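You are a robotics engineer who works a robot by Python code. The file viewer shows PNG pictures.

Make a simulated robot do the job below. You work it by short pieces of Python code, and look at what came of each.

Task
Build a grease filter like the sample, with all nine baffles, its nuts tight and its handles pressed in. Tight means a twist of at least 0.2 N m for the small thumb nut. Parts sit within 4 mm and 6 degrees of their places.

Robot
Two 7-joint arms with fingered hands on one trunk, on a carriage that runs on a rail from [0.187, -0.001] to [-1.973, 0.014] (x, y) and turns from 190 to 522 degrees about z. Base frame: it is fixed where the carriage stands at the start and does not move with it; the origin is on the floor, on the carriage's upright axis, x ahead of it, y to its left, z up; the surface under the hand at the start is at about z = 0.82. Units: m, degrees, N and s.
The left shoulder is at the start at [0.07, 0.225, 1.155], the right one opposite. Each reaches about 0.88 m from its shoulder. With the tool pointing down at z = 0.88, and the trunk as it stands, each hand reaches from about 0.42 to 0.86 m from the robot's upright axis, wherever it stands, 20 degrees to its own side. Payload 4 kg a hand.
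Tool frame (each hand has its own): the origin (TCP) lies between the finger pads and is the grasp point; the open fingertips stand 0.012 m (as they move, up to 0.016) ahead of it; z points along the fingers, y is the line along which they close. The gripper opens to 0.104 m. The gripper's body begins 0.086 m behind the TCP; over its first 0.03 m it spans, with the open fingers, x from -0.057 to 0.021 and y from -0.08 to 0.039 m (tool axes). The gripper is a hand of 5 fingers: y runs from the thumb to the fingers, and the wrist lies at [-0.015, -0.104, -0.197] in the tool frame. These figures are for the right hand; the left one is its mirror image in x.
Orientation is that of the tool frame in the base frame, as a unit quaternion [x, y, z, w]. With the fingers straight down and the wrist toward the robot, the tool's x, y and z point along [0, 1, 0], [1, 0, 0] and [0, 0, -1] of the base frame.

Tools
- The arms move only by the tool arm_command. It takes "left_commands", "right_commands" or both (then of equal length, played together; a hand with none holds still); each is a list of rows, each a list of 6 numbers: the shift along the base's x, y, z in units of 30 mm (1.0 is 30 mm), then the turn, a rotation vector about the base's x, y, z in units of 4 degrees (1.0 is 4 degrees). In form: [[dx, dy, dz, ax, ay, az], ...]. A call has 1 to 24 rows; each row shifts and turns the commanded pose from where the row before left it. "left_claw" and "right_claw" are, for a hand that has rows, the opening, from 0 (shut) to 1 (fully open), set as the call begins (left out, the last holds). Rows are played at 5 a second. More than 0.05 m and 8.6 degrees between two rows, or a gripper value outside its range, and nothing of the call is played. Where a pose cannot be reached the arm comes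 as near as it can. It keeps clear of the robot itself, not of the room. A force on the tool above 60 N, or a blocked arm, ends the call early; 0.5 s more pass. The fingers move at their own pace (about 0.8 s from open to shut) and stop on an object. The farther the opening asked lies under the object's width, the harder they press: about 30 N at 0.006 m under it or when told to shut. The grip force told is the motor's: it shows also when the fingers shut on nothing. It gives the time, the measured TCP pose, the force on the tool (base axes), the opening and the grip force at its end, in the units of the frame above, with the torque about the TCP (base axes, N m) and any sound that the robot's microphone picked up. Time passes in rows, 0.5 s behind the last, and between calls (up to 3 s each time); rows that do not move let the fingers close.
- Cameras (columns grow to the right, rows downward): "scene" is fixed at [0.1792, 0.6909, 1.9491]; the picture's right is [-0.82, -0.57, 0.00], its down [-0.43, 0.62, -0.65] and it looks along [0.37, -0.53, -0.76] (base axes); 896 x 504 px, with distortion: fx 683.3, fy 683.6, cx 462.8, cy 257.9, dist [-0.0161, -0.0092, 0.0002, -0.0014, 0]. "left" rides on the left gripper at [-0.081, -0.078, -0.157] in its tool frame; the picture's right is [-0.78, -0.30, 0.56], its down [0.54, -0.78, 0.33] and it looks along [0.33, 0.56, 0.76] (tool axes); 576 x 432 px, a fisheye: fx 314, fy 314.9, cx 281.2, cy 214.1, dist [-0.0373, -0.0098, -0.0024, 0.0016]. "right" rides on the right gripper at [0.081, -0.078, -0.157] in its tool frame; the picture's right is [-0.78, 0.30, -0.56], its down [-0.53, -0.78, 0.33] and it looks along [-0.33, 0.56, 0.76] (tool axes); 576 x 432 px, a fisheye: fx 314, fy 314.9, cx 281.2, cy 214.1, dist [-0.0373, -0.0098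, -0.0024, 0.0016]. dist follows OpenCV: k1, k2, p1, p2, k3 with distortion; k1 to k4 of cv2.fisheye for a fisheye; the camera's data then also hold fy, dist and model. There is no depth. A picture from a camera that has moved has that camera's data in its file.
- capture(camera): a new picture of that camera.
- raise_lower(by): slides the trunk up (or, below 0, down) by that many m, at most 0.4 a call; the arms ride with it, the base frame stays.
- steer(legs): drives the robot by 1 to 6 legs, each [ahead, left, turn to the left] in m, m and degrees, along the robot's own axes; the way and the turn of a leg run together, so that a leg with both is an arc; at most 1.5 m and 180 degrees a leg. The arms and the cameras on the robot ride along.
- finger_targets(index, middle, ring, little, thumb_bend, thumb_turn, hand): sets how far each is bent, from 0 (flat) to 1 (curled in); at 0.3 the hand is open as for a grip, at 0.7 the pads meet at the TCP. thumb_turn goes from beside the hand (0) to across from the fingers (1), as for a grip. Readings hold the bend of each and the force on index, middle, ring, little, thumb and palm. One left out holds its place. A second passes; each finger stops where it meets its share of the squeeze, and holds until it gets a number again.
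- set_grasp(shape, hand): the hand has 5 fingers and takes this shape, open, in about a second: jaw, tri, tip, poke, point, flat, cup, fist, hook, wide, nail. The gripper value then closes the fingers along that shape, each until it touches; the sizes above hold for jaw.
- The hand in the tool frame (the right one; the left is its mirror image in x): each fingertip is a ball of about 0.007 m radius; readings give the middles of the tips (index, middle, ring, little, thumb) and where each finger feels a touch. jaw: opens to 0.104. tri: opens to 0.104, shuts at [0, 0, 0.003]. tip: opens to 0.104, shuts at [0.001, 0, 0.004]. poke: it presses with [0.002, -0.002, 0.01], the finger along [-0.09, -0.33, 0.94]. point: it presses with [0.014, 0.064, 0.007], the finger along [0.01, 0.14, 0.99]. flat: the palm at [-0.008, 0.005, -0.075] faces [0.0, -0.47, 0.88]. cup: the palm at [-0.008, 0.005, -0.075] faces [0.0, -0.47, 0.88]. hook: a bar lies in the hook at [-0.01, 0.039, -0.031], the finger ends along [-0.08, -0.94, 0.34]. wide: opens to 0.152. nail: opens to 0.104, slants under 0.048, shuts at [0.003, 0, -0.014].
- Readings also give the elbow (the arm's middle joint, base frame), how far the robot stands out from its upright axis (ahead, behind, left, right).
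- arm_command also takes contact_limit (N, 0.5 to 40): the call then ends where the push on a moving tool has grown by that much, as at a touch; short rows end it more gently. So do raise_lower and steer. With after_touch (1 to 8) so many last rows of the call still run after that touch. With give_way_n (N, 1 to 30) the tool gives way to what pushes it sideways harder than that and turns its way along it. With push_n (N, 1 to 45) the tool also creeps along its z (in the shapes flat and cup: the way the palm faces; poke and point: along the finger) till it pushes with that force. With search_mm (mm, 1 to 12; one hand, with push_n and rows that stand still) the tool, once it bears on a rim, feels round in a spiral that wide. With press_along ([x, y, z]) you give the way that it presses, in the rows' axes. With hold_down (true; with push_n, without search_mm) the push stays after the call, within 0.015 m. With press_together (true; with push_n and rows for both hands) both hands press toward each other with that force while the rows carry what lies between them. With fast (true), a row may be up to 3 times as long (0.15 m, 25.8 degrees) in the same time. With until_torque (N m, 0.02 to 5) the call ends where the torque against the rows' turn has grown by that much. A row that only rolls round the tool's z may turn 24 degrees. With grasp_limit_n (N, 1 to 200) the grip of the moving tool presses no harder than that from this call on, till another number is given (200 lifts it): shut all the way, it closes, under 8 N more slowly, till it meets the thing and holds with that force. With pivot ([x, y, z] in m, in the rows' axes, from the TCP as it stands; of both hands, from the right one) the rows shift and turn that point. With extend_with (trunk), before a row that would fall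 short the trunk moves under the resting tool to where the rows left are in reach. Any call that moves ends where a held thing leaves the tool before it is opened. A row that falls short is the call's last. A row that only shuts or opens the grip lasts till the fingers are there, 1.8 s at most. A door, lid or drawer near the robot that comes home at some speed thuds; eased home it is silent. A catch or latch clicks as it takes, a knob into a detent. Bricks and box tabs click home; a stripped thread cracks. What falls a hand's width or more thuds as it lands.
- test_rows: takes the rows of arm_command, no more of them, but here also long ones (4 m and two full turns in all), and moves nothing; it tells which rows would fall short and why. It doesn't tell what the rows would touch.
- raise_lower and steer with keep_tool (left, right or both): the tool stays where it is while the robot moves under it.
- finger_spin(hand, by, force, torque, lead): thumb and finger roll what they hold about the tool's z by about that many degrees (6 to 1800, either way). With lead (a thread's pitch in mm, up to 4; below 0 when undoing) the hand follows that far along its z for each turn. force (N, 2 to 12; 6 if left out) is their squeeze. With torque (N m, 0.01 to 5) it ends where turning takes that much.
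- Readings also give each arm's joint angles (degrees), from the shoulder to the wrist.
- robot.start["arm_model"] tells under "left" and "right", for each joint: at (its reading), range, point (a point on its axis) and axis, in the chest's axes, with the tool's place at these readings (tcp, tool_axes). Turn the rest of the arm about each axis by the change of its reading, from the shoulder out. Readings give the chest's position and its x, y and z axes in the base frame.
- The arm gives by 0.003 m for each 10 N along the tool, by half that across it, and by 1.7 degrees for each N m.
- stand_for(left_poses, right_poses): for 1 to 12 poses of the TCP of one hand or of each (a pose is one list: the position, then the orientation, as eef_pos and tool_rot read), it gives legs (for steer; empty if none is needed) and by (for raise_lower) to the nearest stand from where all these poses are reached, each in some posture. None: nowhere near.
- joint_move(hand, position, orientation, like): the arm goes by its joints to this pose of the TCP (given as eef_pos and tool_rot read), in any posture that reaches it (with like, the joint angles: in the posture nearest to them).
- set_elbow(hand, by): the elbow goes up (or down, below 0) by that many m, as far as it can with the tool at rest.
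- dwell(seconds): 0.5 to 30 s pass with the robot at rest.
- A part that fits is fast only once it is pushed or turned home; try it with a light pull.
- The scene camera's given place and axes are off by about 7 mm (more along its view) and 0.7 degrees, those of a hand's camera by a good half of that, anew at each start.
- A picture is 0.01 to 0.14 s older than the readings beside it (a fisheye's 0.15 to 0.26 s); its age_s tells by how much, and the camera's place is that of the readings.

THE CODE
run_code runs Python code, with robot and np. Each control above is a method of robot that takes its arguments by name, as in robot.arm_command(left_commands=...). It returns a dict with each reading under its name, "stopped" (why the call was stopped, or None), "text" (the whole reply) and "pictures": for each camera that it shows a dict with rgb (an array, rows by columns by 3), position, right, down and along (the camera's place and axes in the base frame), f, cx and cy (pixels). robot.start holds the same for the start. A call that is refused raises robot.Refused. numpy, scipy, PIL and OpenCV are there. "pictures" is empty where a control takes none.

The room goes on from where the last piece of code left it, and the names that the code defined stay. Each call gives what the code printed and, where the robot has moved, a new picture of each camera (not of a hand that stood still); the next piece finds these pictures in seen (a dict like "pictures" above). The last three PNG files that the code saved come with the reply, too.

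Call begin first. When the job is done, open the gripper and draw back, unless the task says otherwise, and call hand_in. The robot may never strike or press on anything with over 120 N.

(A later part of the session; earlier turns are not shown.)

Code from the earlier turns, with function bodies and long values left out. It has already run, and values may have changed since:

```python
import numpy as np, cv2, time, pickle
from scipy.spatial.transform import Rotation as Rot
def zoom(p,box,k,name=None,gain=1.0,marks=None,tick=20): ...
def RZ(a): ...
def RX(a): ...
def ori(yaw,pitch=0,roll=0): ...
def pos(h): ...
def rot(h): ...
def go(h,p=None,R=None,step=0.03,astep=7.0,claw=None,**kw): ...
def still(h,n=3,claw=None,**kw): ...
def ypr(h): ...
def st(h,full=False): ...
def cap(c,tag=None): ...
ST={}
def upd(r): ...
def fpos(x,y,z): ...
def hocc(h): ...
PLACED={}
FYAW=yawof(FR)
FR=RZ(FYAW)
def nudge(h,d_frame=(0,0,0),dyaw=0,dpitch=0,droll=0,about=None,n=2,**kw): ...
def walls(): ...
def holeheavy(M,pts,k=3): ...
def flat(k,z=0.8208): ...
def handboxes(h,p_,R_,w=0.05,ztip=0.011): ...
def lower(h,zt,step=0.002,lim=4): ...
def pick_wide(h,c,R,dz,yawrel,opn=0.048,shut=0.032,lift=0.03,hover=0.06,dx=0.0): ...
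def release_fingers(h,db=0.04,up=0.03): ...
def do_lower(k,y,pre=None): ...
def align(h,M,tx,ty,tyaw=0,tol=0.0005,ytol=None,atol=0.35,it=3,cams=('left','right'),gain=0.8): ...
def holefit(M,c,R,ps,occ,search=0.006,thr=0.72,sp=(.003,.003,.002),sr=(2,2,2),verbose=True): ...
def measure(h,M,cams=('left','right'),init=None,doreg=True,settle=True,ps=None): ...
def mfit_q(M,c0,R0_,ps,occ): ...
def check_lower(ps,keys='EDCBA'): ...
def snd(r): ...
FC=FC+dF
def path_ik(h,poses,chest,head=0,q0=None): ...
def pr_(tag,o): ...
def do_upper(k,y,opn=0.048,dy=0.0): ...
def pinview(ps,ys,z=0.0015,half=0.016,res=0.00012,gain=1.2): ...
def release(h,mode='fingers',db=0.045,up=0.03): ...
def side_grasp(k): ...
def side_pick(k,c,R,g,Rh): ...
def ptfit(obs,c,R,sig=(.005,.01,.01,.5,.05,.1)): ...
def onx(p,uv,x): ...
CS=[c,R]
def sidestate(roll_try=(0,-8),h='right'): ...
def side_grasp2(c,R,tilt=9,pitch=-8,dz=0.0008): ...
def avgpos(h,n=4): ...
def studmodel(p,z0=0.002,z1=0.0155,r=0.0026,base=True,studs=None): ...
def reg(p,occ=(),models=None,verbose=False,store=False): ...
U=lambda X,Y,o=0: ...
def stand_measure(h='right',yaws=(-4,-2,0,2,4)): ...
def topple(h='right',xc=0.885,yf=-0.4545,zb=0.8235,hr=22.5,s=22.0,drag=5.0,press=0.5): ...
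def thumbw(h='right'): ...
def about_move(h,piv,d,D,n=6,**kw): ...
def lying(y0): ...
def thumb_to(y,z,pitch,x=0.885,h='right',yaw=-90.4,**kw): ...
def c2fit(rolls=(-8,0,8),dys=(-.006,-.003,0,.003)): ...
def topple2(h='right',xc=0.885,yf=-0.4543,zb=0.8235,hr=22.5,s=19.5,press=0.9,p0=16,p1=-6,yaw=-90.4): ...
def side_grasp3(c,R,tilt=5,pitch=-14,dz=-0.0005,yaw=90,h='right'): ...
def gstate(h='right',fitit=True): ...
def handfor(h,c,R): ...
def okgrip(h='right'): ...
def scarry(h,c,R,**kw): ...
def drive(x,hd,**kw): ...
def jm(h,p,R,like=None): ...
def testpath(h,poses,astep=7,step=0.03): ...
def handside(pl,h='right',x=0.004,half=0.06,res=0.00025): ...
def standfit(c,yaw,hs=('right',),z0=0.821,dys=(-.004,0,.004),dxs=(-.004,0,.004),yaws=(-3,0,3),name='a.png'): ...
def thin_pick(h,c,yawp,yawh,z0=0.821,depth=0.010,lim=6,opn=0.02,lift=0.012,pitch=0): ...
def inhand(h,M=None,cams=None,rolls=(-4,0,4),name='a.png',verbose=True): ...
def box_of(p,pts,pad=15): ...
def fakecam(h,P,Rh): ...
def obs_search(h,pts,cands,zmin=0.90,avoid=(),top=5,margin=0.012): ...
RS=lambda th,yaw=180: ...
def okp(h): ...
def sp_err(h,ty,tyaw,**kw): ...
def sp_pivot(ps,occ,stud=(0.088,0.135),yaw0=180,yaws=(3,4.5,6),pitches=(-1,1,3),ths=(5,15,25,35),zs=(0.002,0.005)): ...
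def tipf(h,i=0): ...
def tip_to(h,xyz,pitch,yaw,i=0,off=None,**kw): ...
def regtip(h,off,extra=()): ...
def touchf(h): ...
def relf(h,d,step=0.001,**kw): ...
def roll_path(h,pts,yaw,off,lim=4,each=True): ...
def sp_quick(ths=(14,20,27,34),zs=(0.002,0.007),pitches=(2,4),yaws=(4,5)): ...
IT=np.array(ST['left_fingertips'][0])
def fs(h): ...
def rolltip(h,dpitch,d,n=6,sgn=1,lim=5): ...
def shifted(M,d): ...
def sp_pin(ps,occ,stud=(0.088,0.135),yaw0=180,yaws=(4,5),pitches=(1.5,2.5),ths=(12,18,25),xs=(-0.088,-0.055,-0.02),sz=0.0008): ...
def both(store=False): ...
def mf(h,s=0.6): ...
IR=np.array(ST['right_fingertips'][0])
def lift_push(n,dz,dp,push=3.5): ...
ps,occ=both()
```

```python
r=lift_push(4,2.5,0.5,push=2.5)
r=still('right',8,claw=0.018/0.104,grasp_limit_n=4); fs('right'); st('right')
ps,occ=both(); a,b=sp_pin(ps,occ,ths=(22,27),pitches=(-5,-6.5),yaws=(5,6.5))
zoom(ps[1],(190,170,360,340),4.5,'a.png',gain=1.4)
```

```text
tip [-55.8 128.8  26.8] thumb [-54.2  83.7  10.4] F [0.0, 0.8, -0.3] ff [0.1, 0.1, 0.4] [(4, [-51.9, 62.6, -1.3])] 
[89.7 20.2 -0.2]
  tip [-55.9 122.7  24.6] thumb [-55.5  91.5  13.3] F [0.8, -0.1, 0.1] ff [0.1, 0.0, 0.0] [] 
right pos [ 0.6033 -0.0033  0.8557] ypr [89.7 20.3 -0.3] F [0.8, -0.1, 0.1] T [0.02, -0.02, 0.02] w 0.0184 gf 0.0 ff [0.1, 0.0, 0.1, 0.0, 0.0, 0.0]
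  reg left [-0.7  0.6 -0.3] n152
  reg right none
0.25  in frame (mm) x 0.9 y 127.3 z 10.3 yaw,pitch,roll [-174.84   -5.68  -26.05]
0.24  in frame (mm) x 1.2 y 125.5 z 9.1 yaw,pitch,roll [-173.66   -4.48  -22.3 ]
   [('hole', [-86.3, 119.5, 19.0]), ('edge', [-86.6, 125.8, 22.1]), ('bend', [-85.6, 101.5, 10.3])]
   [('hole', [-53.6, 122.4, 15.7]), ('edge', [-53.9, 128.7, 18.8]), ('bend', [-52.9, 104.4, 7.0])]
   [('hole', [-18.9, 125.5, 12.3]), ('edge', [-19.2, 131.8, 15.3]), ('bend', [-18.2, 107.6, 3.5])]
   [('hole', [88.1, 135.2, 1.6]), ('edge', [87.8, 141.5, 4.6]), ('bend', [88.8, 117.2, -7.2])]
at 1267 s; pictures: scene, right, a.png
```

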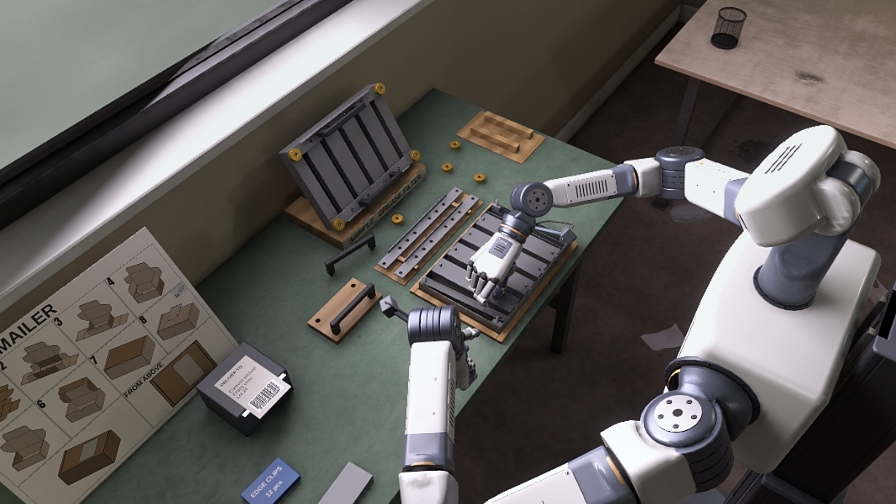

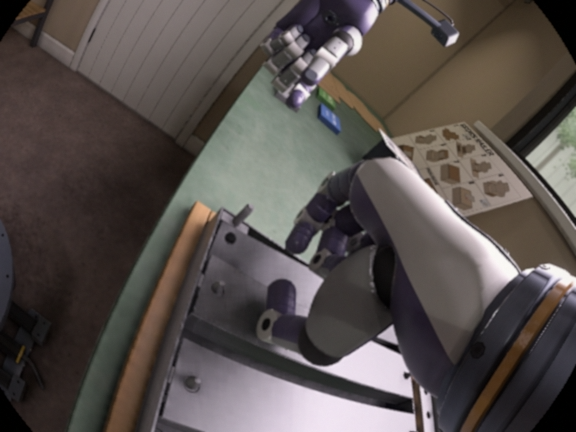

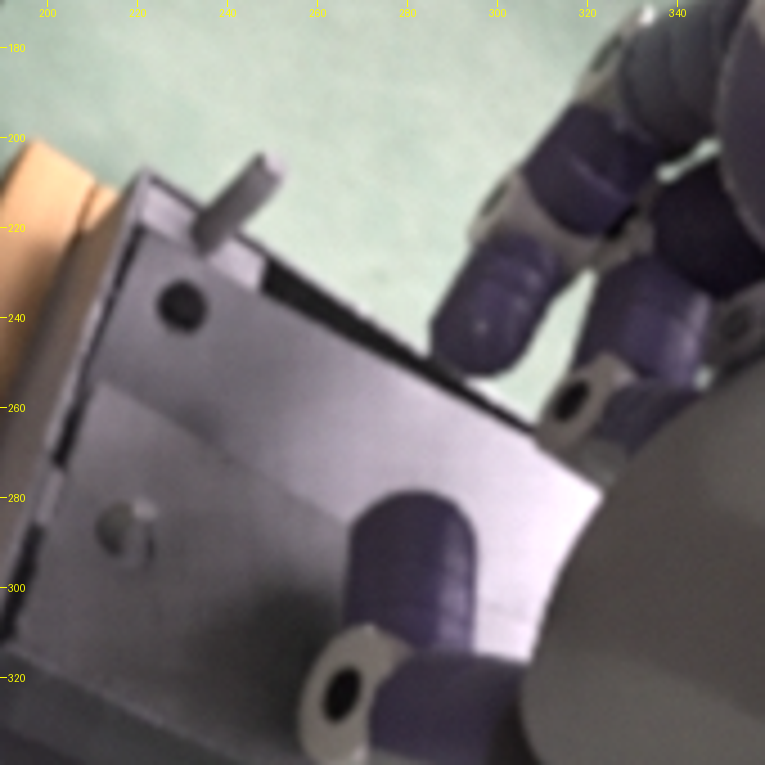

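```python
relf('right',(0,3,4),step=0.002); still('right',6,claw=0.027/0.104); 
IR=np.array(ST['right_fingertips'][0]); TR=np.array(ST['right_fingertips'][4]); print(IR,TR)
for pt in(-4,-3,15,16,17,18): print(pt,np.round(ori(90,pt)@(TR-IR)*1e3,1))
tip_to('right',(-55,137.5,14),-4,90,off=IR,step=0.004,astep=4)
ps,occ=both(); a,b=sp_pin(ps,occ,ths=(12,18,25),pitches=(1.5,2.5))
r=tip_to('right',(-55,136.5,7.5),-4,90,off=IR,step=0.002,contact_limit=2.5); fs('right')
for i in range(4):
    if ST['right_finger forces'][0]>0.3 or ST['right_finger forces'][4]>0.5: break
    r=relf('right',(0,0,-0.8),contact_limit=2.5); fs('right')
for i in range(8):
    r=relf('right',(0,-1.0,0.0),contact_limit=4); fs('right')
    if r['stopped'] or (ST['right_finger forces'][0]>2.5 and ST['right_wrist_force'][1]>1.8 and tipf('right')[1]<137): break
```

```text
[ 0.002   0.0211 -0.0139] [ 0.0029 -0.0209 -0.0156]
-4 [ -0.9 -41.8   4.6]
-3 [ -0.9 -41.9   3.9]
15 [ -0.9 -41.   -9.2]
16 [ -0.9 -40.8  -9.9]
17 [ -0.9 -40.7 -10.7]
18 [ -0.9 -40.5 -11.4]
  reg left [-1.3 -0.2 -0.4] n151
  reg right [-0.3  0.7  0.1] n34
0.69  in frame (mm) x 0.9 y 128.7 z 0.3 yaw,pitch,roll [-175.83    1.58  -27.65]
0.69  in frame (mm) x 0.9 y 128.7 z 0.3 yaw,pitch,roll [-175.83    1.58  -27.65]
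   [('hole', [-86.8, 122.3, -2.1]), ('edge', [-87.3, 128.5, 1.1]), ('bend', [-85.3, 104.7, -11.4])]
   [('hole', [-53.9, 124.7, -1.2]), ('edge', [-54.4, 130.9, 2.0]), ('bend', [-52.4, 107.1, -10.5])]
   [('hole', [-19.0, 127.3, -0.3]), ('edge', [-19.5, 133.4, 3.0]), ('bend', [-17.5, 109.6, -9.5])]
   [('hole', [88.7, 135.1, 2.7]), ('edge', [88.1, 141.3, 6.0]), ('bend', [90.2, 117.5, -6.6])]
  tip [-54.8 136.9   8.4] thumb [-55.7  95.2  13.1] F [0.2, 0.7, 0.6] ff [0.5, 0.0, 0.0] [(0, [-55.8, 132.5, 1.7])] beta -56 r 8.1
  tip [-54.8 136.8   8.3] thumb [-55.7  95.1  13. ] F [1.1, 0.0, 1.3] ff [0.8, 0.1, 0.0] [(0, [-55.7, 132.6, 1.6])] beta -57 r 8.0
  tip [-54.3 135.1   9.9] thumb [-55.4  93.3  14.6] F [0.4, 1.0, 1.0] ff [0.4, 0.0, 0.0] [(0, [-55.6, 129.7, 3.9])] beta -48 r 8.1
  tip [-54.4 135.    9.8] thumb [-55.3  93.2  14.5] F [-0.7, 1.2, 1.8] ff [1.9, 0.0, 0.0] [(0, [-56.4, 130.8, 3.0])] beta -58 r 8.3
  tip [-54.7 133.2   9.3] thumb [-55.8  91.4  14. ] F [0.6, -0.2, 0.2] ff [0.0, 0.1, 0.0] [] 
  tip [-53.1 132.6   9.2] thumb [-54.   90.8  13.9] F [0.9, 0.4, 0.1] ff [0.0, 0.1, 0.0] [] 
  tip [-54.2 130.2   8.3] thumb [-55.2  88.4  13. ] F [-0.5, -0.4, 0.6] ff [0.0, 0.0, 0.0] [] 
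  tip [-53.5 130.9   9.7] thumb [-54.5  89.1  14.4] F [0.1, -1.4, -0.1] ff [0.0, 0.0, 0.0] [] 
  tip [-53.8 129.2   9.3] thumb [-54.8  87.4  14. ] F [-0.3, -0.7, -0.1] ff [0.0, 0.0, 0.0] []
at 1277 s; pictures: scene, right
```

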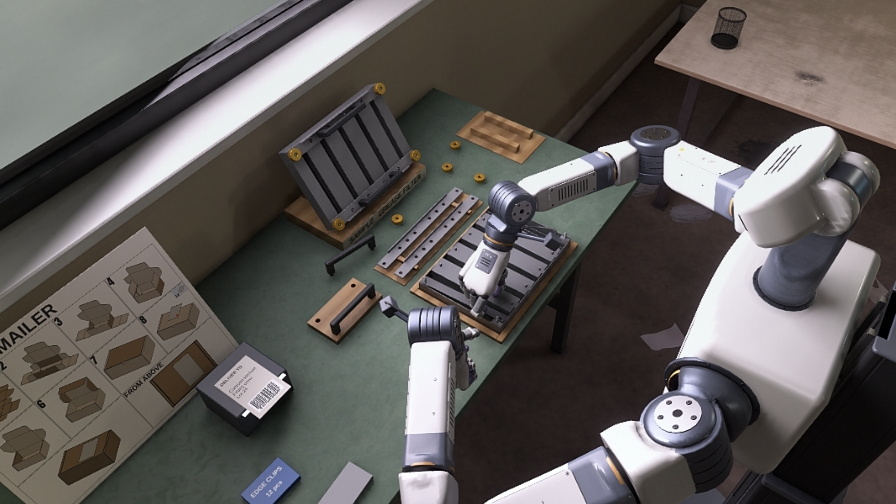

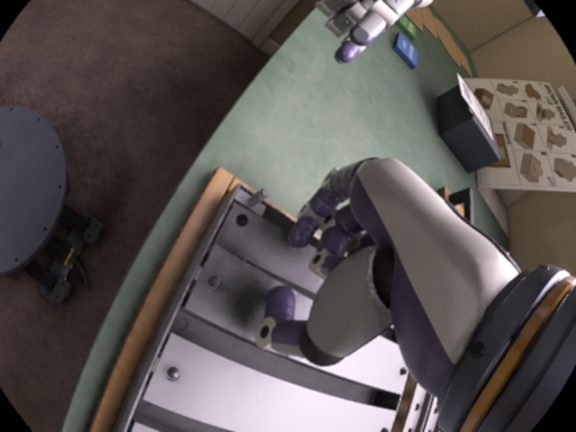

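```python
relf('right',(0,0,4),step=0.002); tip_to('right',(-55,139.5,13),-4,90,off=IR,step=0.003)
r=tip_to('right',(-55,139.3,8),-4,90,off=IR,step=0.002,contact_limit=2.5); fs('right')
for i in range(6):
    T=touchf('right')
    if ST['right_finger forces'][0]>0.8 or ST['right_finger forces'][4]>0.8: break
    r=relf('right',(0,0,-0.8),contact_limit=2.5); fs('right')
for i in range(9):
    r=relf('right',(0,-1.0,-0.12),contact_limit=4); fs('right'); T=touchf('right')
    if r['stopped'] or (ST['right_finger forces'][0]>2.5 and ST['right_wrist_force'][1]>1.8 and T and T[0][1][1]<133): break
```

```text
tip [-54.1 138.5   8.9] thumb [-54.8  96.7  13.4] F [-0.4, -0.4, -0.1] ff [0.0, 0.0, 0.0] [] 
  tip [-54.6 138.2   6.8] thumb [-55.3  96.4  11.3] F [-0.8, -0.7, 0.1] ff [0.0, 0.1, 0.0] [] 
  tip [-54.6 138.3   6.8] thumb [-55.3  96.5  11.3] F [0.1, 0.2, -0.6] ff [0.0, 0.1, 0.0] [] 
  tip [-54.6 138.5   6.3] thumb [-55.3  96.7  10.8] F [0.5, 0.2, 0.6] ff [0.9, 0.0, 0.0] [(0, [-55.7, 140.3, -1.3])] beta -77 r 7.8
  tip [-53.8 138.3   7.4] thumb [-54.5  96.5  11.9] F [1.2, -0.5, 1.1] ff [1.2, 0.1, 0.0] [(0, [-55.4, 140.4, 0.7])] beta -72 r 7.2
  tip [-54.9 136.7   5.7] thumb [-55.6  94.9  10.2] F [0.4, -0.4, -0.3] ff [0.1, 0.0, 0.1] [] 
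  tip [-55.5 136.3   6.1] thumb [-56.2  94.5  10.6] F [0.0, 0.4, 1.4] ff [0.9, 0.0, 0.0] [(0, [-55.0, 131.0, 2.4])] beta -35 r 6.4
  tip [-55.  135.6   6.2] thumb [-55.7  93.8  10.7] F [-0.2, 0.3, 0.9] ff [1.3, 0.1, 0.0] [(0, [-54.4, 130.2, 2.6])] beta -34 r 6.4
  tip [-54.7 135.5   5.8] thumb [-55.4  93.7  10.3] F [-0.6, 3.1, 0.6] ff [2.5, 0.0, 0.0] [(0, [-54.9, 129.6, 2.5])] beta -30 r 6.7
  tip [-55.4 134.4   3.3] thumb [-56.   91.8   9.6] F [-1.3, 3.5, 2.8] ff [4.0, 0.1, 0.1] [(0, [-55.6, 129.7, 1.8])] beta -17 r 4.9
at 1285 s; pictures: scene, right
```

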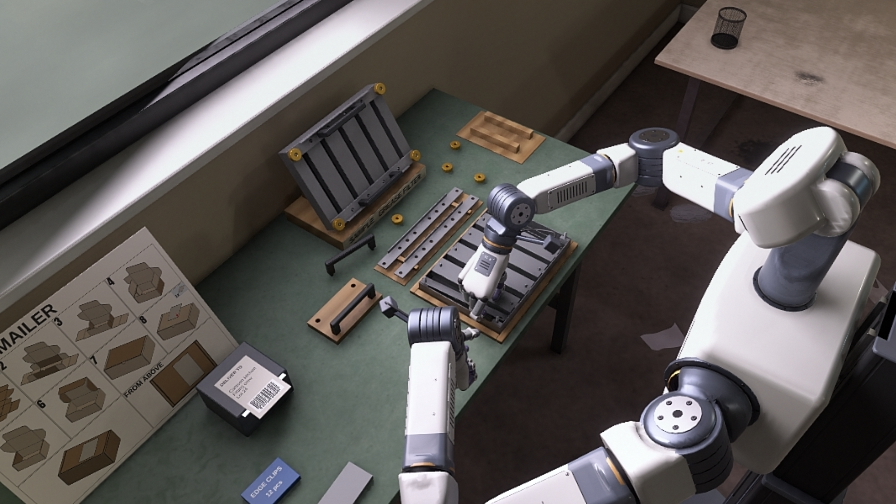

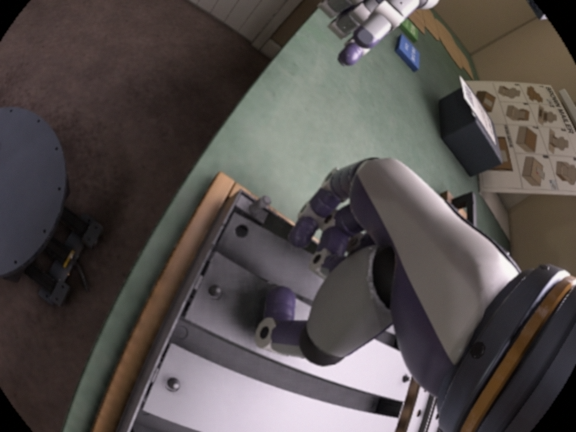

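```python
relf('right',(0,4,2),step=0.002); relf('right',(0,0,45),step=0.01)
still('right',6,claw=0.006/0.104,grasp_limit_n=4); print(ST['right_fingertips'][0],ST['right_fingertips'][4],ST['right_bend'])
for tb in(0.42,0.5,0.58):
    upd(robot.finger_targets(thumb_bend=tb,hand='right')); still('right',3); print(tb,ST['right_fingertips'][0],ST['right_fingertips'][4],ST['right_bend'])
upd(robot.finger_targets(thumb_bend=0.48,hand='right')); still('right',3); print(ST['right_fingertips'][0],ST['right_fingertips'][4],ST['right_bend'])
zoom(cap('scene'),(440,250,540,330),10,'a.png',gain=1.4)
```

```text
[0.0044, 0.0103, -0.0134] [0.0028, -0.0109, -0.0149] [0.74, 0.93, 0.95, 0.96, 0.5, 1.0]
0.42 [0.0044, 0.0103, -0.0134] [-0.0019, -0.0316, -0.0019] [0.74, 0.93, 0.95, 0.96, 0.43, 1.0]
0.5 [0.0044, 0.0103, -0.0134] [-0.0021, -0.0292, -0.0004] [0.74, 0.93, 0.95, 0.96, 0.43, 1.0]
0.58 [0.0044, 0.0103, -0.0134] [-0.0011, -0.0195, -0.0002] [0.74, 0.93, 0.95, 0.96, 0.54, 1.0]
[0.0044, 0.0103, -0.0134] [-0.0083, -0.0362, 0.0018] [0.74, 0.93, 0.95, 0.96, 0.39, 1.0]
at 1299 s; pictures: scene, right, a.png
```

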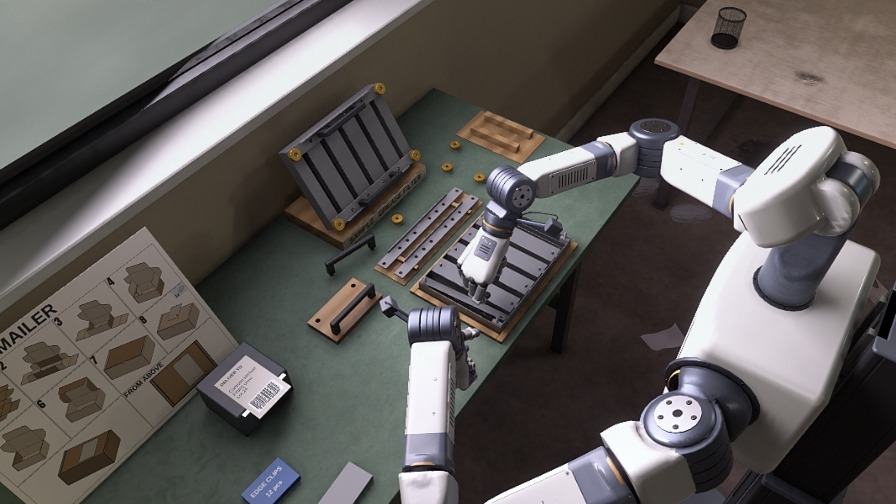

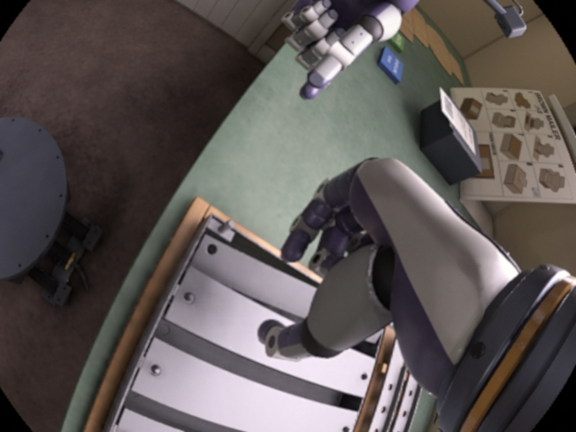

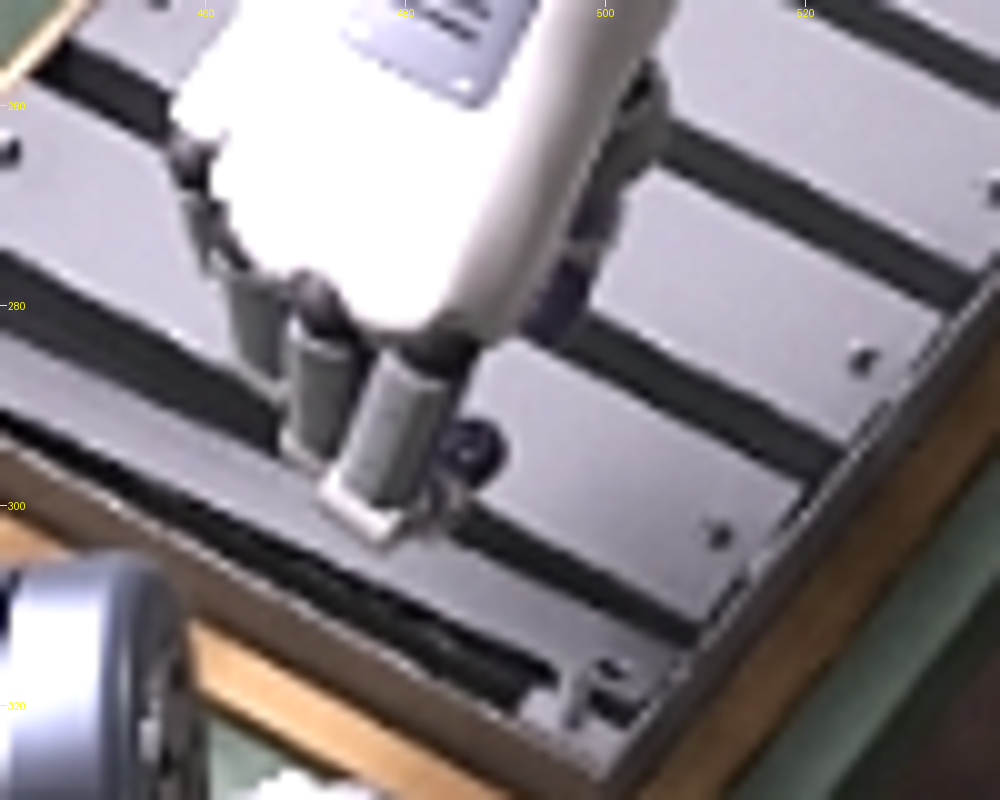

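```python
upd(robot.finger_targets(thumb_bend=0.53,hand='right')); still('right',4); print(ST['right_fingertips'][0],ST['right_fingertips'][4],ST['right_bend'])
IR=np.array(ST['right_fingertips'][0]); TR=np.array(ST['right_fingertips'][4])
dv=lambda pt:ori(90,pt)@(TR-IR)*1e3
p0=min(np.arange(-35,0,0.5),key=lambda pt:abs(dv(pt)[2]-5.0)); print(p0,dv(p0))
tip_to('right',(-57,139.5,16),p0,90,off=IR,step=0.008,astep=4)
ps,occ=both(); a,b=sp_pin(ps,occ,ths=(12,18,25),pitches=(1.5,2.5))
r=tip_to('right',(-57,138.6,9),p0,90,off=IR,step=0.002,contact_limit=2.5); fs('right')
for i in range(7):
    if ST['right_finger forces'][0]>0.8 or ST['right_finger forces'][4]>0.8: break
    r=relf('right',(0,0,-0.8),contact_limit=2.5); fs('right')
for i in range(9):
    r=relf('right',(0,-1.0,-0.25),contact_limit=4); fs('right'); T=touchf('right')
    if r['stopped'] or (ST['right_finger forces'][0]>2.0 and ST['right_wrist_force'][1]>1.5 and T and T[0][1][1]<133): break
```

```text
[0.0044, 0.0103, -0.0134] [-0.0077, -0.0296, 0.0025] [0.74, 0.93, 0.95, 0.96, 0.43, 1.0]
-28.5 [ 12.1        -42.65162708   5.06544244]
  reg left [-1.8 -0.1 -0.1] n103
  reg right [1.  0.8 0. ] n53
0.59  in frame (mm) x -0.1 y 126.7 z -4.7 yaw,pitch,roll [-174.68    5.52  -26.08]
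0.56  in frame (mm) x -0.0 y 126.9 z -6.2 yaw,pitch,roll [-174.63    4.69  -19.97]
   [('hole', [-87.4, 118.6, -13.1]), ('edge', [-88.2, 124.8, -10.1]), ('bend', [-84.9, 100.8, -21.9])]
   [('hole', [-54.7, 121.6, -10.0]), ('edge', [-55.5, 127.9, -6.9]), ('bend', [-52.1, 103.8, -18.7])]
   [('hole', [-20.0, 124.9, -6.6]), ('edge', [-20.8, 131.1, -3.5]), ('bend', [-17.5, 107.0, -15.4])]
   [('hole', [87.1, 134.8, 3.8]), ('edge', [86.2, 141.1, 6.9]), ('bend', [89.6, 117.0, -5.0])]
  tip [-58.5 138.2   9.3] thumb [-47.3  96.5  14.7] F [0.0, 0.0, 0.8] ff [0.0, 0.1, 0.0] [] 
  tip [-57.7 139.1   8.9] thumb [-46.5  97.4  14.3] F [-0.4, 0.3, -0.2] ff [0.5, 0.0, 0.0] [(0, [-56.5, 144.2, 0.1])] beta -60 r 10.2
  tip [-57.6 139.7   7.7] thumb [-46.4  98.   13.1] F [0.4, 0.1, 0.3] ff [0.6, 0.1, 0.0] [(0, [-55.8, 143.5, -1.1])] beta -67 r 9.8
  tip [-57.6 139.7   7.7] thumb [-46.4  98.   13.1] F [-0.3, 0.1, 1.1] ff [0.8, 0.0, 0.1] [(0, [-56.6, 143.0, -0.9])] beta -69 r 9.2
  tip [-58.2 139.1   8.8] thumb [-47.   97.4  14.2] F [0.3, 1.6, 1.9] ff [1.9, 0.1, 0.1] [(0, [-56.5, 142.5, 0.2])] beta -69 r 9.4
  tip [-57.2 138.9   8.9] thumb [-47.4  96.   13.9] F [0.4, 1.6, 1.9] ff [2.8, 0.1, 0.0] [(0, [-56.2, 143.1, -0.2])] beta -65 r 10.0
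  tip [-57.  138.6   6.8] thumb [-47.2  95.8  11.8] F [0.5, 2.0, 3.1] ff [3.4, 0.0, 0.0] [(0, [-57.0, 145.0, -2.2])] beta -54 r 11.0
  tip [-56.9 138.2   6.7] thumb [-47.   95.4  11.7] F [0.2, 2.5, 5.3] ff [4.7, 0.1, 0.0] [(0, [-56.3, 143.5, -1.1])] beta -56 r 9.5
  tip [-56.5 137.3   8.9] thumb [-46.8  93.9  14.1] F [-0.6, 3.0, 4.4] ff [5.5, 0.0, 0.1] [(0, [-55.6, 144.1, -0.4])] beta -54 r 11.5
  tip [-57.2 135.9   6.8] thumb [-47.6  92.4  11.8] F [0.0, 5.2, 6.7] ff [7.1, 0.1, 0.0] [(0, [-56.7, 143.4, -2.8])] beta -52 r 12.2
  tip [-56.8 134.7   8.7] thumb [-47.9  90.8  13.7] F [1.5, 4.7, 6.5] ff [7.6, 0.0, 0.0] [(0, [-55.8, 143.4, 0.1])] beta -45 r 12.3
  tip [-58.8 134.3   8.9] thumb [-49.1  88.6  14.8] F [0.5, 5.1, 6.8] ff [7.2, 0.1, 0.0] [(0, [-57.9, 143.9, 0.2])] beta -42 r 13.0
  tip [-58.7 134.3   8.8] thumb [-49.7  89.4  13.9] F [0.0, 4.7, 7.0] ff [8.5, 0.0, 0.0] [(0, [-58.3, 144.1, -0.1])] beta -42 r 13.2
  tip [-58.8 134.3   8.8] thumb [-49.8  89.4  13.9] F [0.5, 5.7, 6.8] ff [8.6, 0.0, 0.0] [(0, [-58.8, 143.4, 0.3])] beta -43 r 12.5
at 1313 s; pictures: scene, right
```

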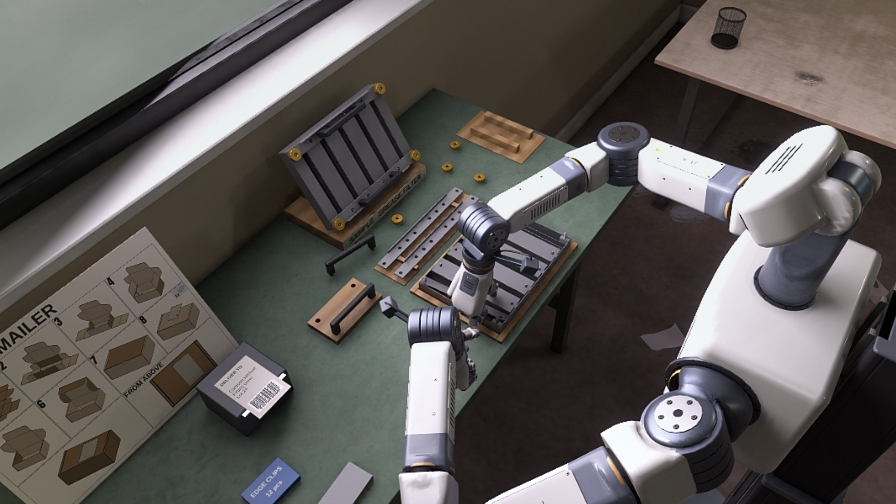

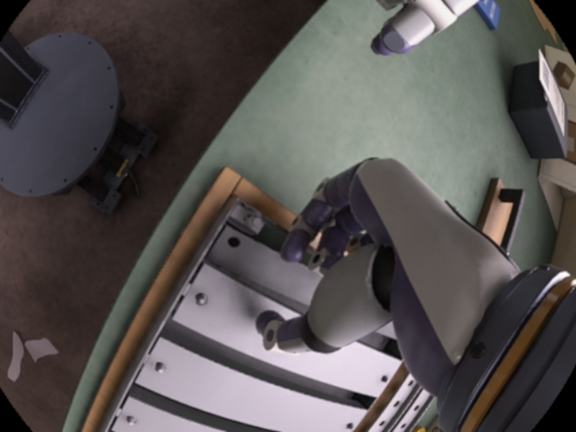

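```python
import inspect
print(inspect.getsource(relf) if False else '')
r=relf('right',[0,5,3])
print(r['stopped'] if isinstance(r,dict) else r)
fs('right')
r=relf('right',[0,3,25])
fs('right')
st('right',True); st('left',True)
import glob
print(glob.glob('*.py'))
```

```text
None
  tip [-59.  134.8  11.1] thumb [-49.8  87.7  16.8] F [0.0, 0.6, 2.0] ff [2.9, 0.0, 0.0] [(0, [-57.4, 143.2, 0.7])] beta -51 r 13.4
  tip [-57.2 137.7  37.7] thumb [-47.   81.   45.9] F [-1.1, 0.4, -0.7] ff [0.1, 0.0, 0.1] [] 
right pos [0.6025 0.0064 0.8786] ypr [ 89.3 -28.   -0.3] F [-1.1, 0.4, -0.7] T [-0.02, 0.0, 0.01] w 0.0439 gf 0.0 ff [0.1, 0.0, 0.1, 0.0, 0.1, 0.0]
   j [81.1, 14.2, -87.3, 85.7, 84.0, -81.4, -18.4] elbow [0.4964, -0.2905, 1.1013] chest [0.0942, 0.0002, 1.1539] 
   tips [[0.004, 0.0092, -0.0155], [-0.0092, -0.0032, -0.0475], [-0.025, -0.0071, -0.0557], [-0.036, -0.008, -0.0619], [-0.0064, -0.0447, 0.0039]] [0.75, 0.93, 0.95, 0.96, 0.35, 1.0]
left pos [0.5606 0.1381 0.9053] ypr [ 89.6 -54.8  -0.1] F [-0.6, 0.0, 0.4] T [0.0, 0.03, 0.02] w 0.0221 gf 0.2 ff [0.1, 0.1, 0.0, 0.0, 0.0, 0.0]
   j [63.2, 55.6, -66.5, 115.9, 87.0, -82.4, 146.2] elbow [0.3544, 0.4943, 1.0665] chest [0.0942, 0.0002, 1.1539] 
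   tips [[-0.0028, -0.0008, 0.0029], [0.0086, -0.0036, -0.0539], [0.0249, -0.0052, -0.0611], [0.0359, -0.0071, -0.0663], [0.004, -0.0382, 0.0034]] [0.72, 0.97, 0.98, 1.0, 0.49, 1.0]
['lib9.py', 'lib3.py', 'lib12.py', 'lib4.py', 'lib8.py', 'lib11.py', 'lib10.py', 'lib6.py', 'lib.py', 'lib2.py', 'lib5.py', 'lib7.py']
at 1321 s; pictures: scene, right
```

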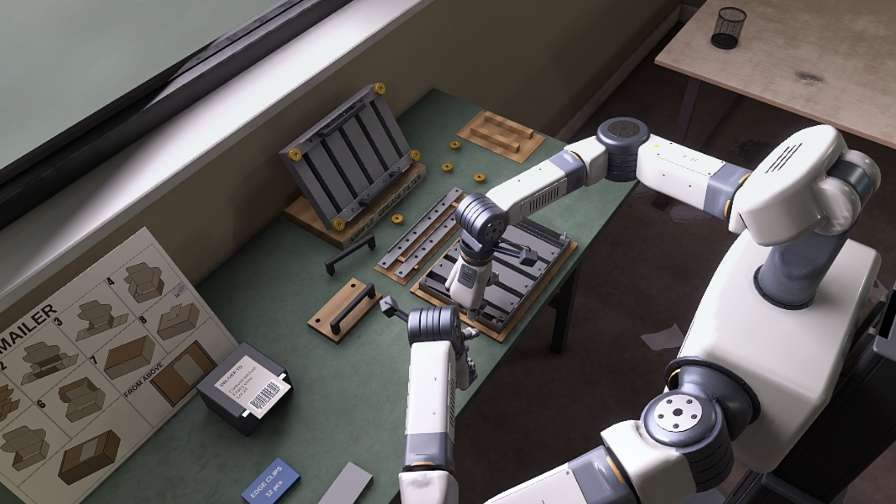

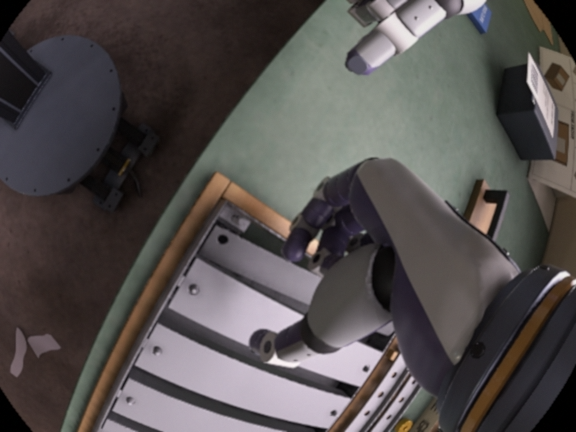

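```python
import types
G=globals()
out=[]
for k,v in list(G.items()):
    if isinstance(v,types.FunctionType) and v.__module__ in (None,'__main__','builtins',G.get('__name__')):
        try: out.append(k+str(inspect.signature(v)))
        except Exception as e: out.append(k)
print('; '.join(out))
print(list(PLACED.keys()))
for k,(M,c,R) in PLACED.items(): print(k,np.round(RZ(FYAW).T@(c-FC)*1e3,1),np.round(Rot.from_matrix(RZ(FYAW).T@R).as_euler('ZYX',degrees=True),1))
print(FC,FYAW,CS,IR,IT)
```

```text
camR(p); proj(p, P); ray(p, uv); onz(p, uv, z); tri(obs); ortho(p, xr, yr, z, res=0.0005, grid=0.05, name=None, gain=1.0); zoom(p, box, k, name=None, gain=1.0, marks=None, tick=20); sheet(ims, name, cols=2); RZ(a); RX(a); RY(a); ori(yaw, pitch=0, roll=0); upd(r); pos(h); rot(h); F(h); rows_to(p0, Ra, p1, Rb, step=0.03, astep=7.0, n=None); cmd(h, rows, claw=None, **kw); go(h, p=None, R=None, step=0.03, astep=7.0, claw=None, **kw); rel(h, d, step=0.03, claw=None, **kw); still(h, n=3, claw=None, **kw); ypr(h); st(h, full=False); cap(c, tag=None); fix(p); test(h, p, R); _rod(a, t); fk(h, q, full=False); ik(h, p, R, chest, head=0, q0=None, it=80); survey(h, poses, pre); masked(p, uv, m=6); patch(p, X, half, res, e1=(1, 0, 0), e2=(0, 1, 0)); finddot(p, X, rad=0.0035, search=0.006, ring=0.0065, e1=(1, 0, 0), e2=(0, 1, 0), ch=None); collect(FE, pics, search, thr=0.75); BA(obs, FE, pics, sp=0.0004, sr=0.0012); P_(t); sideview(p, h, label, res=0.00035); seg(a, b, step=0.002, trim=0.001); circ(c, r, n=24); hitbox(o, P, lo, hi, eps=0.0006); handboxes(h, p_, R_, w=0.05, ztip=0.011); visible(p, P, occ); lin(p); edges(p, P, T, r); fit(model, c, R, pics, occ=(), sp=(0.004, 0.004, 0.004), sr=(3, 3, 3), rs=(4, 3, 2, 1.5, 1.5), verbose=True); overlay(p, items, occ=(), k=3, pad=14, gain=1.15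, box=None); frame_model(xi=0.078, xw=0.0985, hw=0.004); prof(p, a, b, wdir, wid, n=81); baffle_model(up=True, L=0.097, W=0.02, H=0.018, t=0.0015); side_model(L=0.097, a=0.02, b=-0.007, H=0.018, t=0.0015); from2(f, n, z); yawof(R); near(pics, c, d=0.42); flange_pose(k, side, z=0.836); fpos(x, y, z); reg(p, occ=(), models=None, verbose=False, store=False); hold(h, c, R); heldpose(h); carry(h, c, R, cur=None, step=0.025, astep=6, **kw); placed_occ(); hocc(h); measure(h, M, cams=('left', 'right'), init=None, doreg=True, settle=True, ps=None); show(name='a.png', k=2.5, gain=1.3); score(M, c, R, pics, occ); mfit(M, c, R, pics, occ, about=None, yaws=(-6, -3, 0, 3, 6), rolls=(0,), pitches=(0,), dys=(0,), dxs=(0,), dzs=(0,), sp=(0.003, 0.003, 0.003), sr=(4, 3, 3), rs=(5, 3, 2, 1.5)); report(c, R); nudge(h, d_frame=(0, 0, 0), dyaw=0, dpitch=0, droll=0, about=None, n=2, **kw); walls(); holeheavy(M, pts, k=3); pick_wide(h, c, R, dz, yawrel, opn=0.048, shut=0.032, lift=0.03, hover=0.06, dx=0.0); align(h, M, tx, ty, tyaw=0, tol=0.0005, ytol=None, atol=0.35, it=3, cams=('left', 'right'), gain=0.8); flat(k, z=0.8208); lower(h, zt, step=0.002, lim=4); release_fingers(h, db=0.04, up=0.03); do_lower(k, y, pre=None); wob(n=5); holefit(M, c, R, ps, occ, search=0.006, thr=0.72, sp=(0.003, 0.003, 0.002), sr=(2, 2, 2), verbose=True); mfit_q(M, c0, R0_, ps, occ); check_lower(ps, keys='EDCBA'); snd(r); path_ik(h, poses, chest, head=0, q0=None); pr_(tag, o); do_upper(k, y, opn=0.048, dy=0.0); pinview(ps, ys, z=0.0015, half=0.016, res=0.00012, gain=1.2); release(h, mode='fingers', db=0.045, up=0.03); side_grasp(k); side_pick(k, c, R, g, Rh); ptfit(obs, c, R, sig=(0.005, 0.01, 0.01, 0.5, 0.05, 0.1)); onx(p, uv, x); sidestate(roll_try=(0, -8), h='right'); side_grasp2(c, R, tilt=9, pitch=-8, dz=0.0008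); avgpos(h, n=4); studmodel(p, z0=0.002, z1=0.0155, r=0.0026, base=True, studs=None); _reg(p, occ=(), models=None, verbose=False, store=False); U(X, Y, o=0); stand_measure(h='right', yaws=(-4, -2, 0, 2, 4)); topple(h='right', xc=0.885, yf=-0.4545, zb=0.8235, hr=22.5, s=22.0, drag=5.0, press=0.5); thumbw(h='right'); about_move(h, piv, d, D, n=6, **kw); lying(y0); thumb_to(y, z, pitch, x=0.885, h='right', yaw=-90.4, **kw); c2fit(rolls=(-8, 0, 8), dys=(-0.006, -0.003, 0, 0.003)); topple2(h='right', xc=0.885, yf=-0.4543, zb=0.8235, hr=22.5, s=19.5, press=0.9, p0=16, p1=-6, yaw=-90.4); side_grasp3(c, R, tilt=5, pitch=-14, dz=-0.0005, yaw=90, h='right'); gstate(h='right', fitit=True); handfor(h, c, R); okgrip(h='right'); scarry(h, c, R, **kw); drive(x, hd, **kw); jm(h, p, R, like=None); testpath(h, poses, astep=7, step=0.03); handside(pl, h='right', x=0.004, half=0.06, res=0.00025); standfit(c, yaw, hs=('right',), z0=0.821, dys=(-0.004, 0, 0.004), dxs=(-0.004, 0, 0.004), yaws=(-3, 0, 3), name='a.png'); thin_pick(h, c, yawp, yawh, z0=0.821, depth=0.01, lim=6, opn=0.02, lift=0.012, pitch=0); inhand(h, M=None, cams=None, rolls=(-4, 0, 4), name='a.png', verbose=True); box_of(p, pts, pad=15); fakecam(h, P, Rh); obs_search(h, pts, cands, zmin=0.9, avoid=(), top=5, margin=0.012); RS(th, yaw=180); okp(h); sp_err(h, ty, tyaw, **kw); sp_pivot(ps, occ, stud=(0.088, 0.135), yaw0=180, yaws=(3, 4.5, 6), pitches=(-1, 1, 3), ths=(5, 15, 25, 35), zs=(0.002, 0.005)); tipf(h, i=0); tip_to(h, xyz, pitch, yaw, i=0, off=None, **kw); regtip(h, off, extra=()); touchf(h); fs(h); relf(h, d, step=0.001, **kw); roll_path(h, pts, yaw, off, lim=4, each=True); sp_quick(ths=(14, 20, 27, 34), zs=(0.002, 0.007), pitches=(2, 4), yaws=(4, 5)); rolltip(h, dpitch, d, n=6, sgn=1, lim=5); shifted(M, d); sp_pin(ps,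 occ, stud=(0.088, 0.135), yaw0=180, yaws=(4, 5), pitches=(1.5, 2.5), ths=(12, 18, 25), xs=(-0.088, -0.055, -0.02), sz=0.0008); both(store=False); mf(h, s=0.6); lift_push(n, dz, dp, push=3.5); dv(pt)
['E', 'D', 'C', 'B', 'A', 'U1', 'U2', 'U3', 'U4']
E [ -0.  109.  -27.4] [ 0.  -0.1 -1.3]
D [ -0.   54.8 -27.6] [-0.  -0.  -0.6]
C [ -0.    0.8 -27.5] [ 0.  -0.1 -0.1]
B [  0.  -54.1 -27.7] [0.4 0.  0.5]
A [   0.  -109.2  -27.7] [ 0.1 -0.   1.2]
U1 [  0.1 -81.2   0.4] [-0.2  1.  -1. ]
U2 [  0.8 -26.6   1.1] [-0.1  0.1 -1.1]
U3 [ 0.3 27.8  1.4] [ 0.2 -0.2 -1.1]
U4 [ 1.  82.3  2.1] [-0.2  0.4 -0.9]
[ 0.6548709  -0.11627004  0.85026561] -0.4039584435138112 [array([0.65561801, 0.01042598, 0.84559249]), array([[-0.99169745,  0.11912416, -0.04843147],
       [-0.08530093, -0.89122944, -0.44545912],
       [-0.09622849, -0.43762943,  0.89399137]])] [ 0.0044  0.0103 -0.0134] [-0.0035 -0.0055  0.0003]
at 1321 s; pictures: none, as the robot has not moved
```

```python
r=relf('right',[0,0,25],step=0.01)
upd(robot.set_grasp(shape='nail',hand='right'))
still('right',5,claw=0.030/0.104,grasp_limit_n=4)
st('right',True)
r=tip_to('right',[-46,139,55],-3,90+FYAW)
fs('right'); st('right',True)
ps,occ=both()
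print(sp_pin(ps,occ))
```

```text
right pos [0.6012 0.0068 0.9024] ypr [ 89.3 -28.   -0.3] F [-0.2, -0.8, -0.1] T [-0.03, 0.01, 0.04] w 0.0297 gf 0.1 ff [0.0, 0.0, 0.0, 0.0, 0.1, 0.0]
   j [83.1, 14.3, -86.5, 86.7, 85.8, -82.8, -17.7] elbow [0.4974, -0.2908, 1.1217] chest [0.0947, -0.0003, 1.1589] 
   tips [[0.0015, 0.0222, -0.0136], [-0.0092, -0.0032, -0.0475], [-0.0251, -0.0072, -0.0554], [-0.036, -0.008, -0.0619], [0.0022, -0.0228, -0.0148]] [0.7, 0.93, 0.95, 0.96, 0.5, 1.0]
  tip [-45.8 136.5  55.1] thumb [-46.7  91.7  58.6] F [0.3, 0.1, 0.6] ff [0.1, 0.1, 0.0] [] 
right pos [ 0.6113 -0.0023  0.8929] ypr [89.3 -3.  -0. ] F [0.3, 0.1, 0.6] T [-0.03, 0.0, -0.01] w 0.0297 gf 0.1 ff [0.1, 0.1, 0.0, 0.0, 0.0, 0.0]
   j [72.1, 28.0, -76.2, 93.1, 90.8, -65.8, -29.9] elbow [0.461, -0.3692, 1.0694] chest [0.0947, 0.0, 1.1589] 
   tips [[0.0015, 0.0222, -0.0136], [-0.0092, -0.0032, -0.0475], [-0.0251, -0.0072, -0.0554], [-0.036, -0.008, -0.0619], [0.0022, -0.0228, -0.0148]] [0.7, 0.93, 0.95, 0.96, 0.5, 1.0]
  reg left [-1.2  0.8 -0.9] n148
  reg right [0.1 1.3 0.4] n52
0.65  in frame (mm) x 0.4 y 127.5 z 0.2 yaw,pitch,roll [-175.01    1.58  -26.71]
0.65  in frame (mm) x 0.4 y 127.5 z 0.2 yaw,pitch,roll [-175.02    1.62  -26.75]
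   [('hole', [-87.2, 119.8, -2.3]), ('edge', [-87.9, 126.0, 0.9]), ('bend', [-85.4, 102.0, -11.3])]
   [('hole', [-54.4, 122.7, -1.4]), ('edge', [-55.0, 128.9, 1.8]), ('bend', [-52.6, 104.9, -10.4])]
   [('hole', [-19.5, 125.7, -0.4]), ('edge', [-20.2, 131.9, 2.7]), ('bend', [-17.7, 107.9, -9.4])]
   [('hole', [88.0, 135.1, 2.6]), ('edge', [87.4, 141.3, 5.7]), ('bend', [89.8, 117.3, -6.4])]
(array([0.65616105, 0.01118074, 0.85041789]), array([[-0.99641826,  0.08380258,  0.0113043 ],
       [-0.07990999, -0.88942923, -0.45003337],
       [-0.02765958, -0.44932479,  0.89294019]]))
at 1328 s; pictures: scene, right
```

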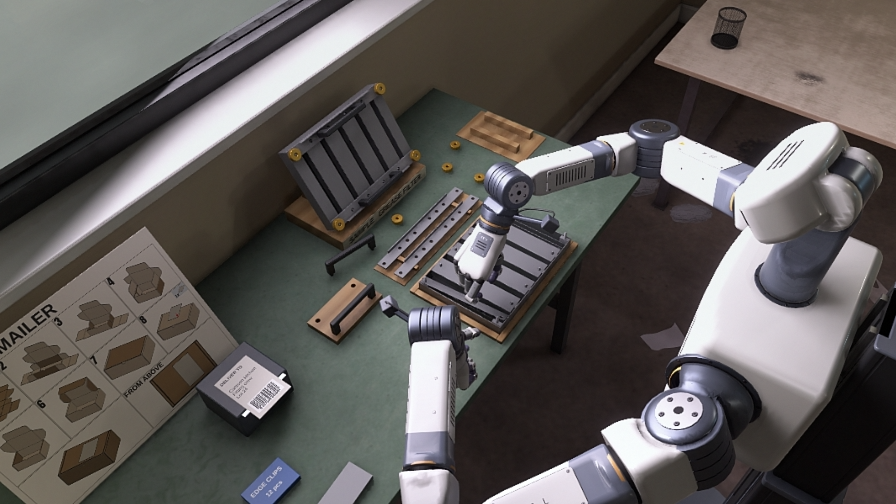

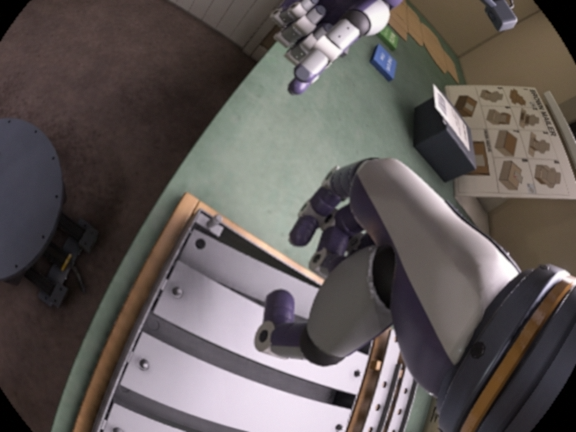

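```python
upd(robot.set_grasp(shape='tip',hand='left'))
still('left',6,claw=0.015/0.104,grasp_limit_n=6)
st('left',True)
def tippose(h,xyz,pitch,yaw,i=0,roll=0):
    R=ori(yaw,pitch,roll); off=np.array(ST[h+'_fingertips'][i]); return fpos(*(np.array(xyz)*1e-3))-R@off,R
P1=tippose('left',[-73,175,45],-66,90+FYAW); P2=tippose('left',[-73,121,42],-66,90+FYAW)
print(testpath('left',[P1,P2]))
```

```text
left pos [0.5605 0.1372 0.9061] ypr [ 89.7 -54.7   0.1] F [0.2, -0.3, 0.5] T [-0.01, -0.03, -0.03] w 0.0134 gf 0.0 ff [0.0, 0.0, 0.0, 0.0, 0.1, 0.0]
   j [62.8, 55.6, -66.7, 115.8, 86.6, -82.0, 146.0] elbow [0.3538, 0.4972, 1.0719] chest [0.0947, -0.0003, 1.1589] 
   tips [[-0.0006, 0.014, 0.0045], [0.0091, -0.0039, -0.0474], [0.025, -0.0066, -0.0552], [0.0363, -0.0081, -0.0629], [0.0009, -0.0166, 0.003]] [0.64, 0.93, 0.95, 0.96, 0.65, 1.0]
every row is in reach
left fingertips at the last pose, as now bent (base frame): [[0.582, 0.007, 0.891], [0.573, 0.047, 0.928], [0.557, 0.054, 0.934], [0.546, 0.059, 0.938], [0.581, -0.004, 0.919]]
at 1332 s; pictures: scene, left
```

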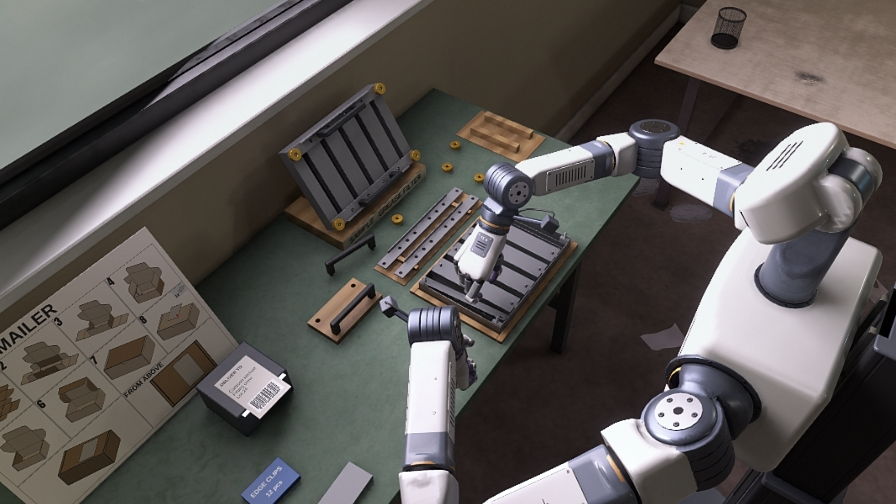

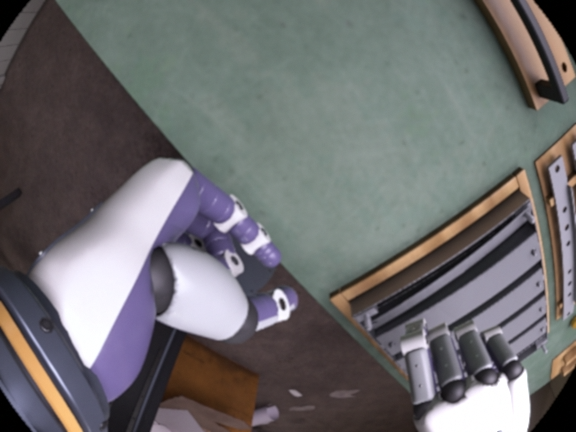

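```python
r=go('left',*P1,step=0.015,contact_limit=3); fs('left')
P15=tippose('left',[-73,140,42],-66,90+FYAW)
r=go('left',*P15,step=0.005,contact_limit=2); fs('left'); fs('right'); st('left',True)
```

```text
tip [-72.9 175.8  44.5] thumb [-74.3 165.   73.2] F [0.4, -0.1, 0.8] ff [0.0, 0.1, 0.1] [] 
  tip [-73.3 139.8  40.7] thumb [-74.9 128.8  69.3] F [-0.3, 0.8, 0.3] ff [0.0, 0.0, 0.1] [] 
  tip [-44.5 136.   53.6] thumb [-45.3  91.1  57.3] F [-0.2, 0.1, -0.4] ff [0.0, 0.1, 0.0] [] 
left pos [0.5819 0.0225 0.9056] ypr [ 88.9 -66.2  -0.5] F [-0.3, 0.8, 0.3] T [-0.03, -0.03, 0.0] w 0.0134 gf 0.0 ff [0.0, 0.0, 0.1, 0.1, 0.1, 0.0]
   j [60.4, 40.8, -66.5, 109.4, 83.9, -74.1, 150.9] elbow [0.4024, 0.4334, 1.0343] chest [0.0948, -0.0004, 1.1589] 
   tips [[-0.0006, 0.014, 0.0045], [0.0091, -0.0039, -0.0474], [0.025, -0.0066, -0.0552], [0.0363, -0.0081, -0.0629], [0.0009, -0.0166, 0.003]] [0.64, 0.93, 0.95, 0.96, 0.65, 1.0]
at 1338 s; pictures: scene, left
```

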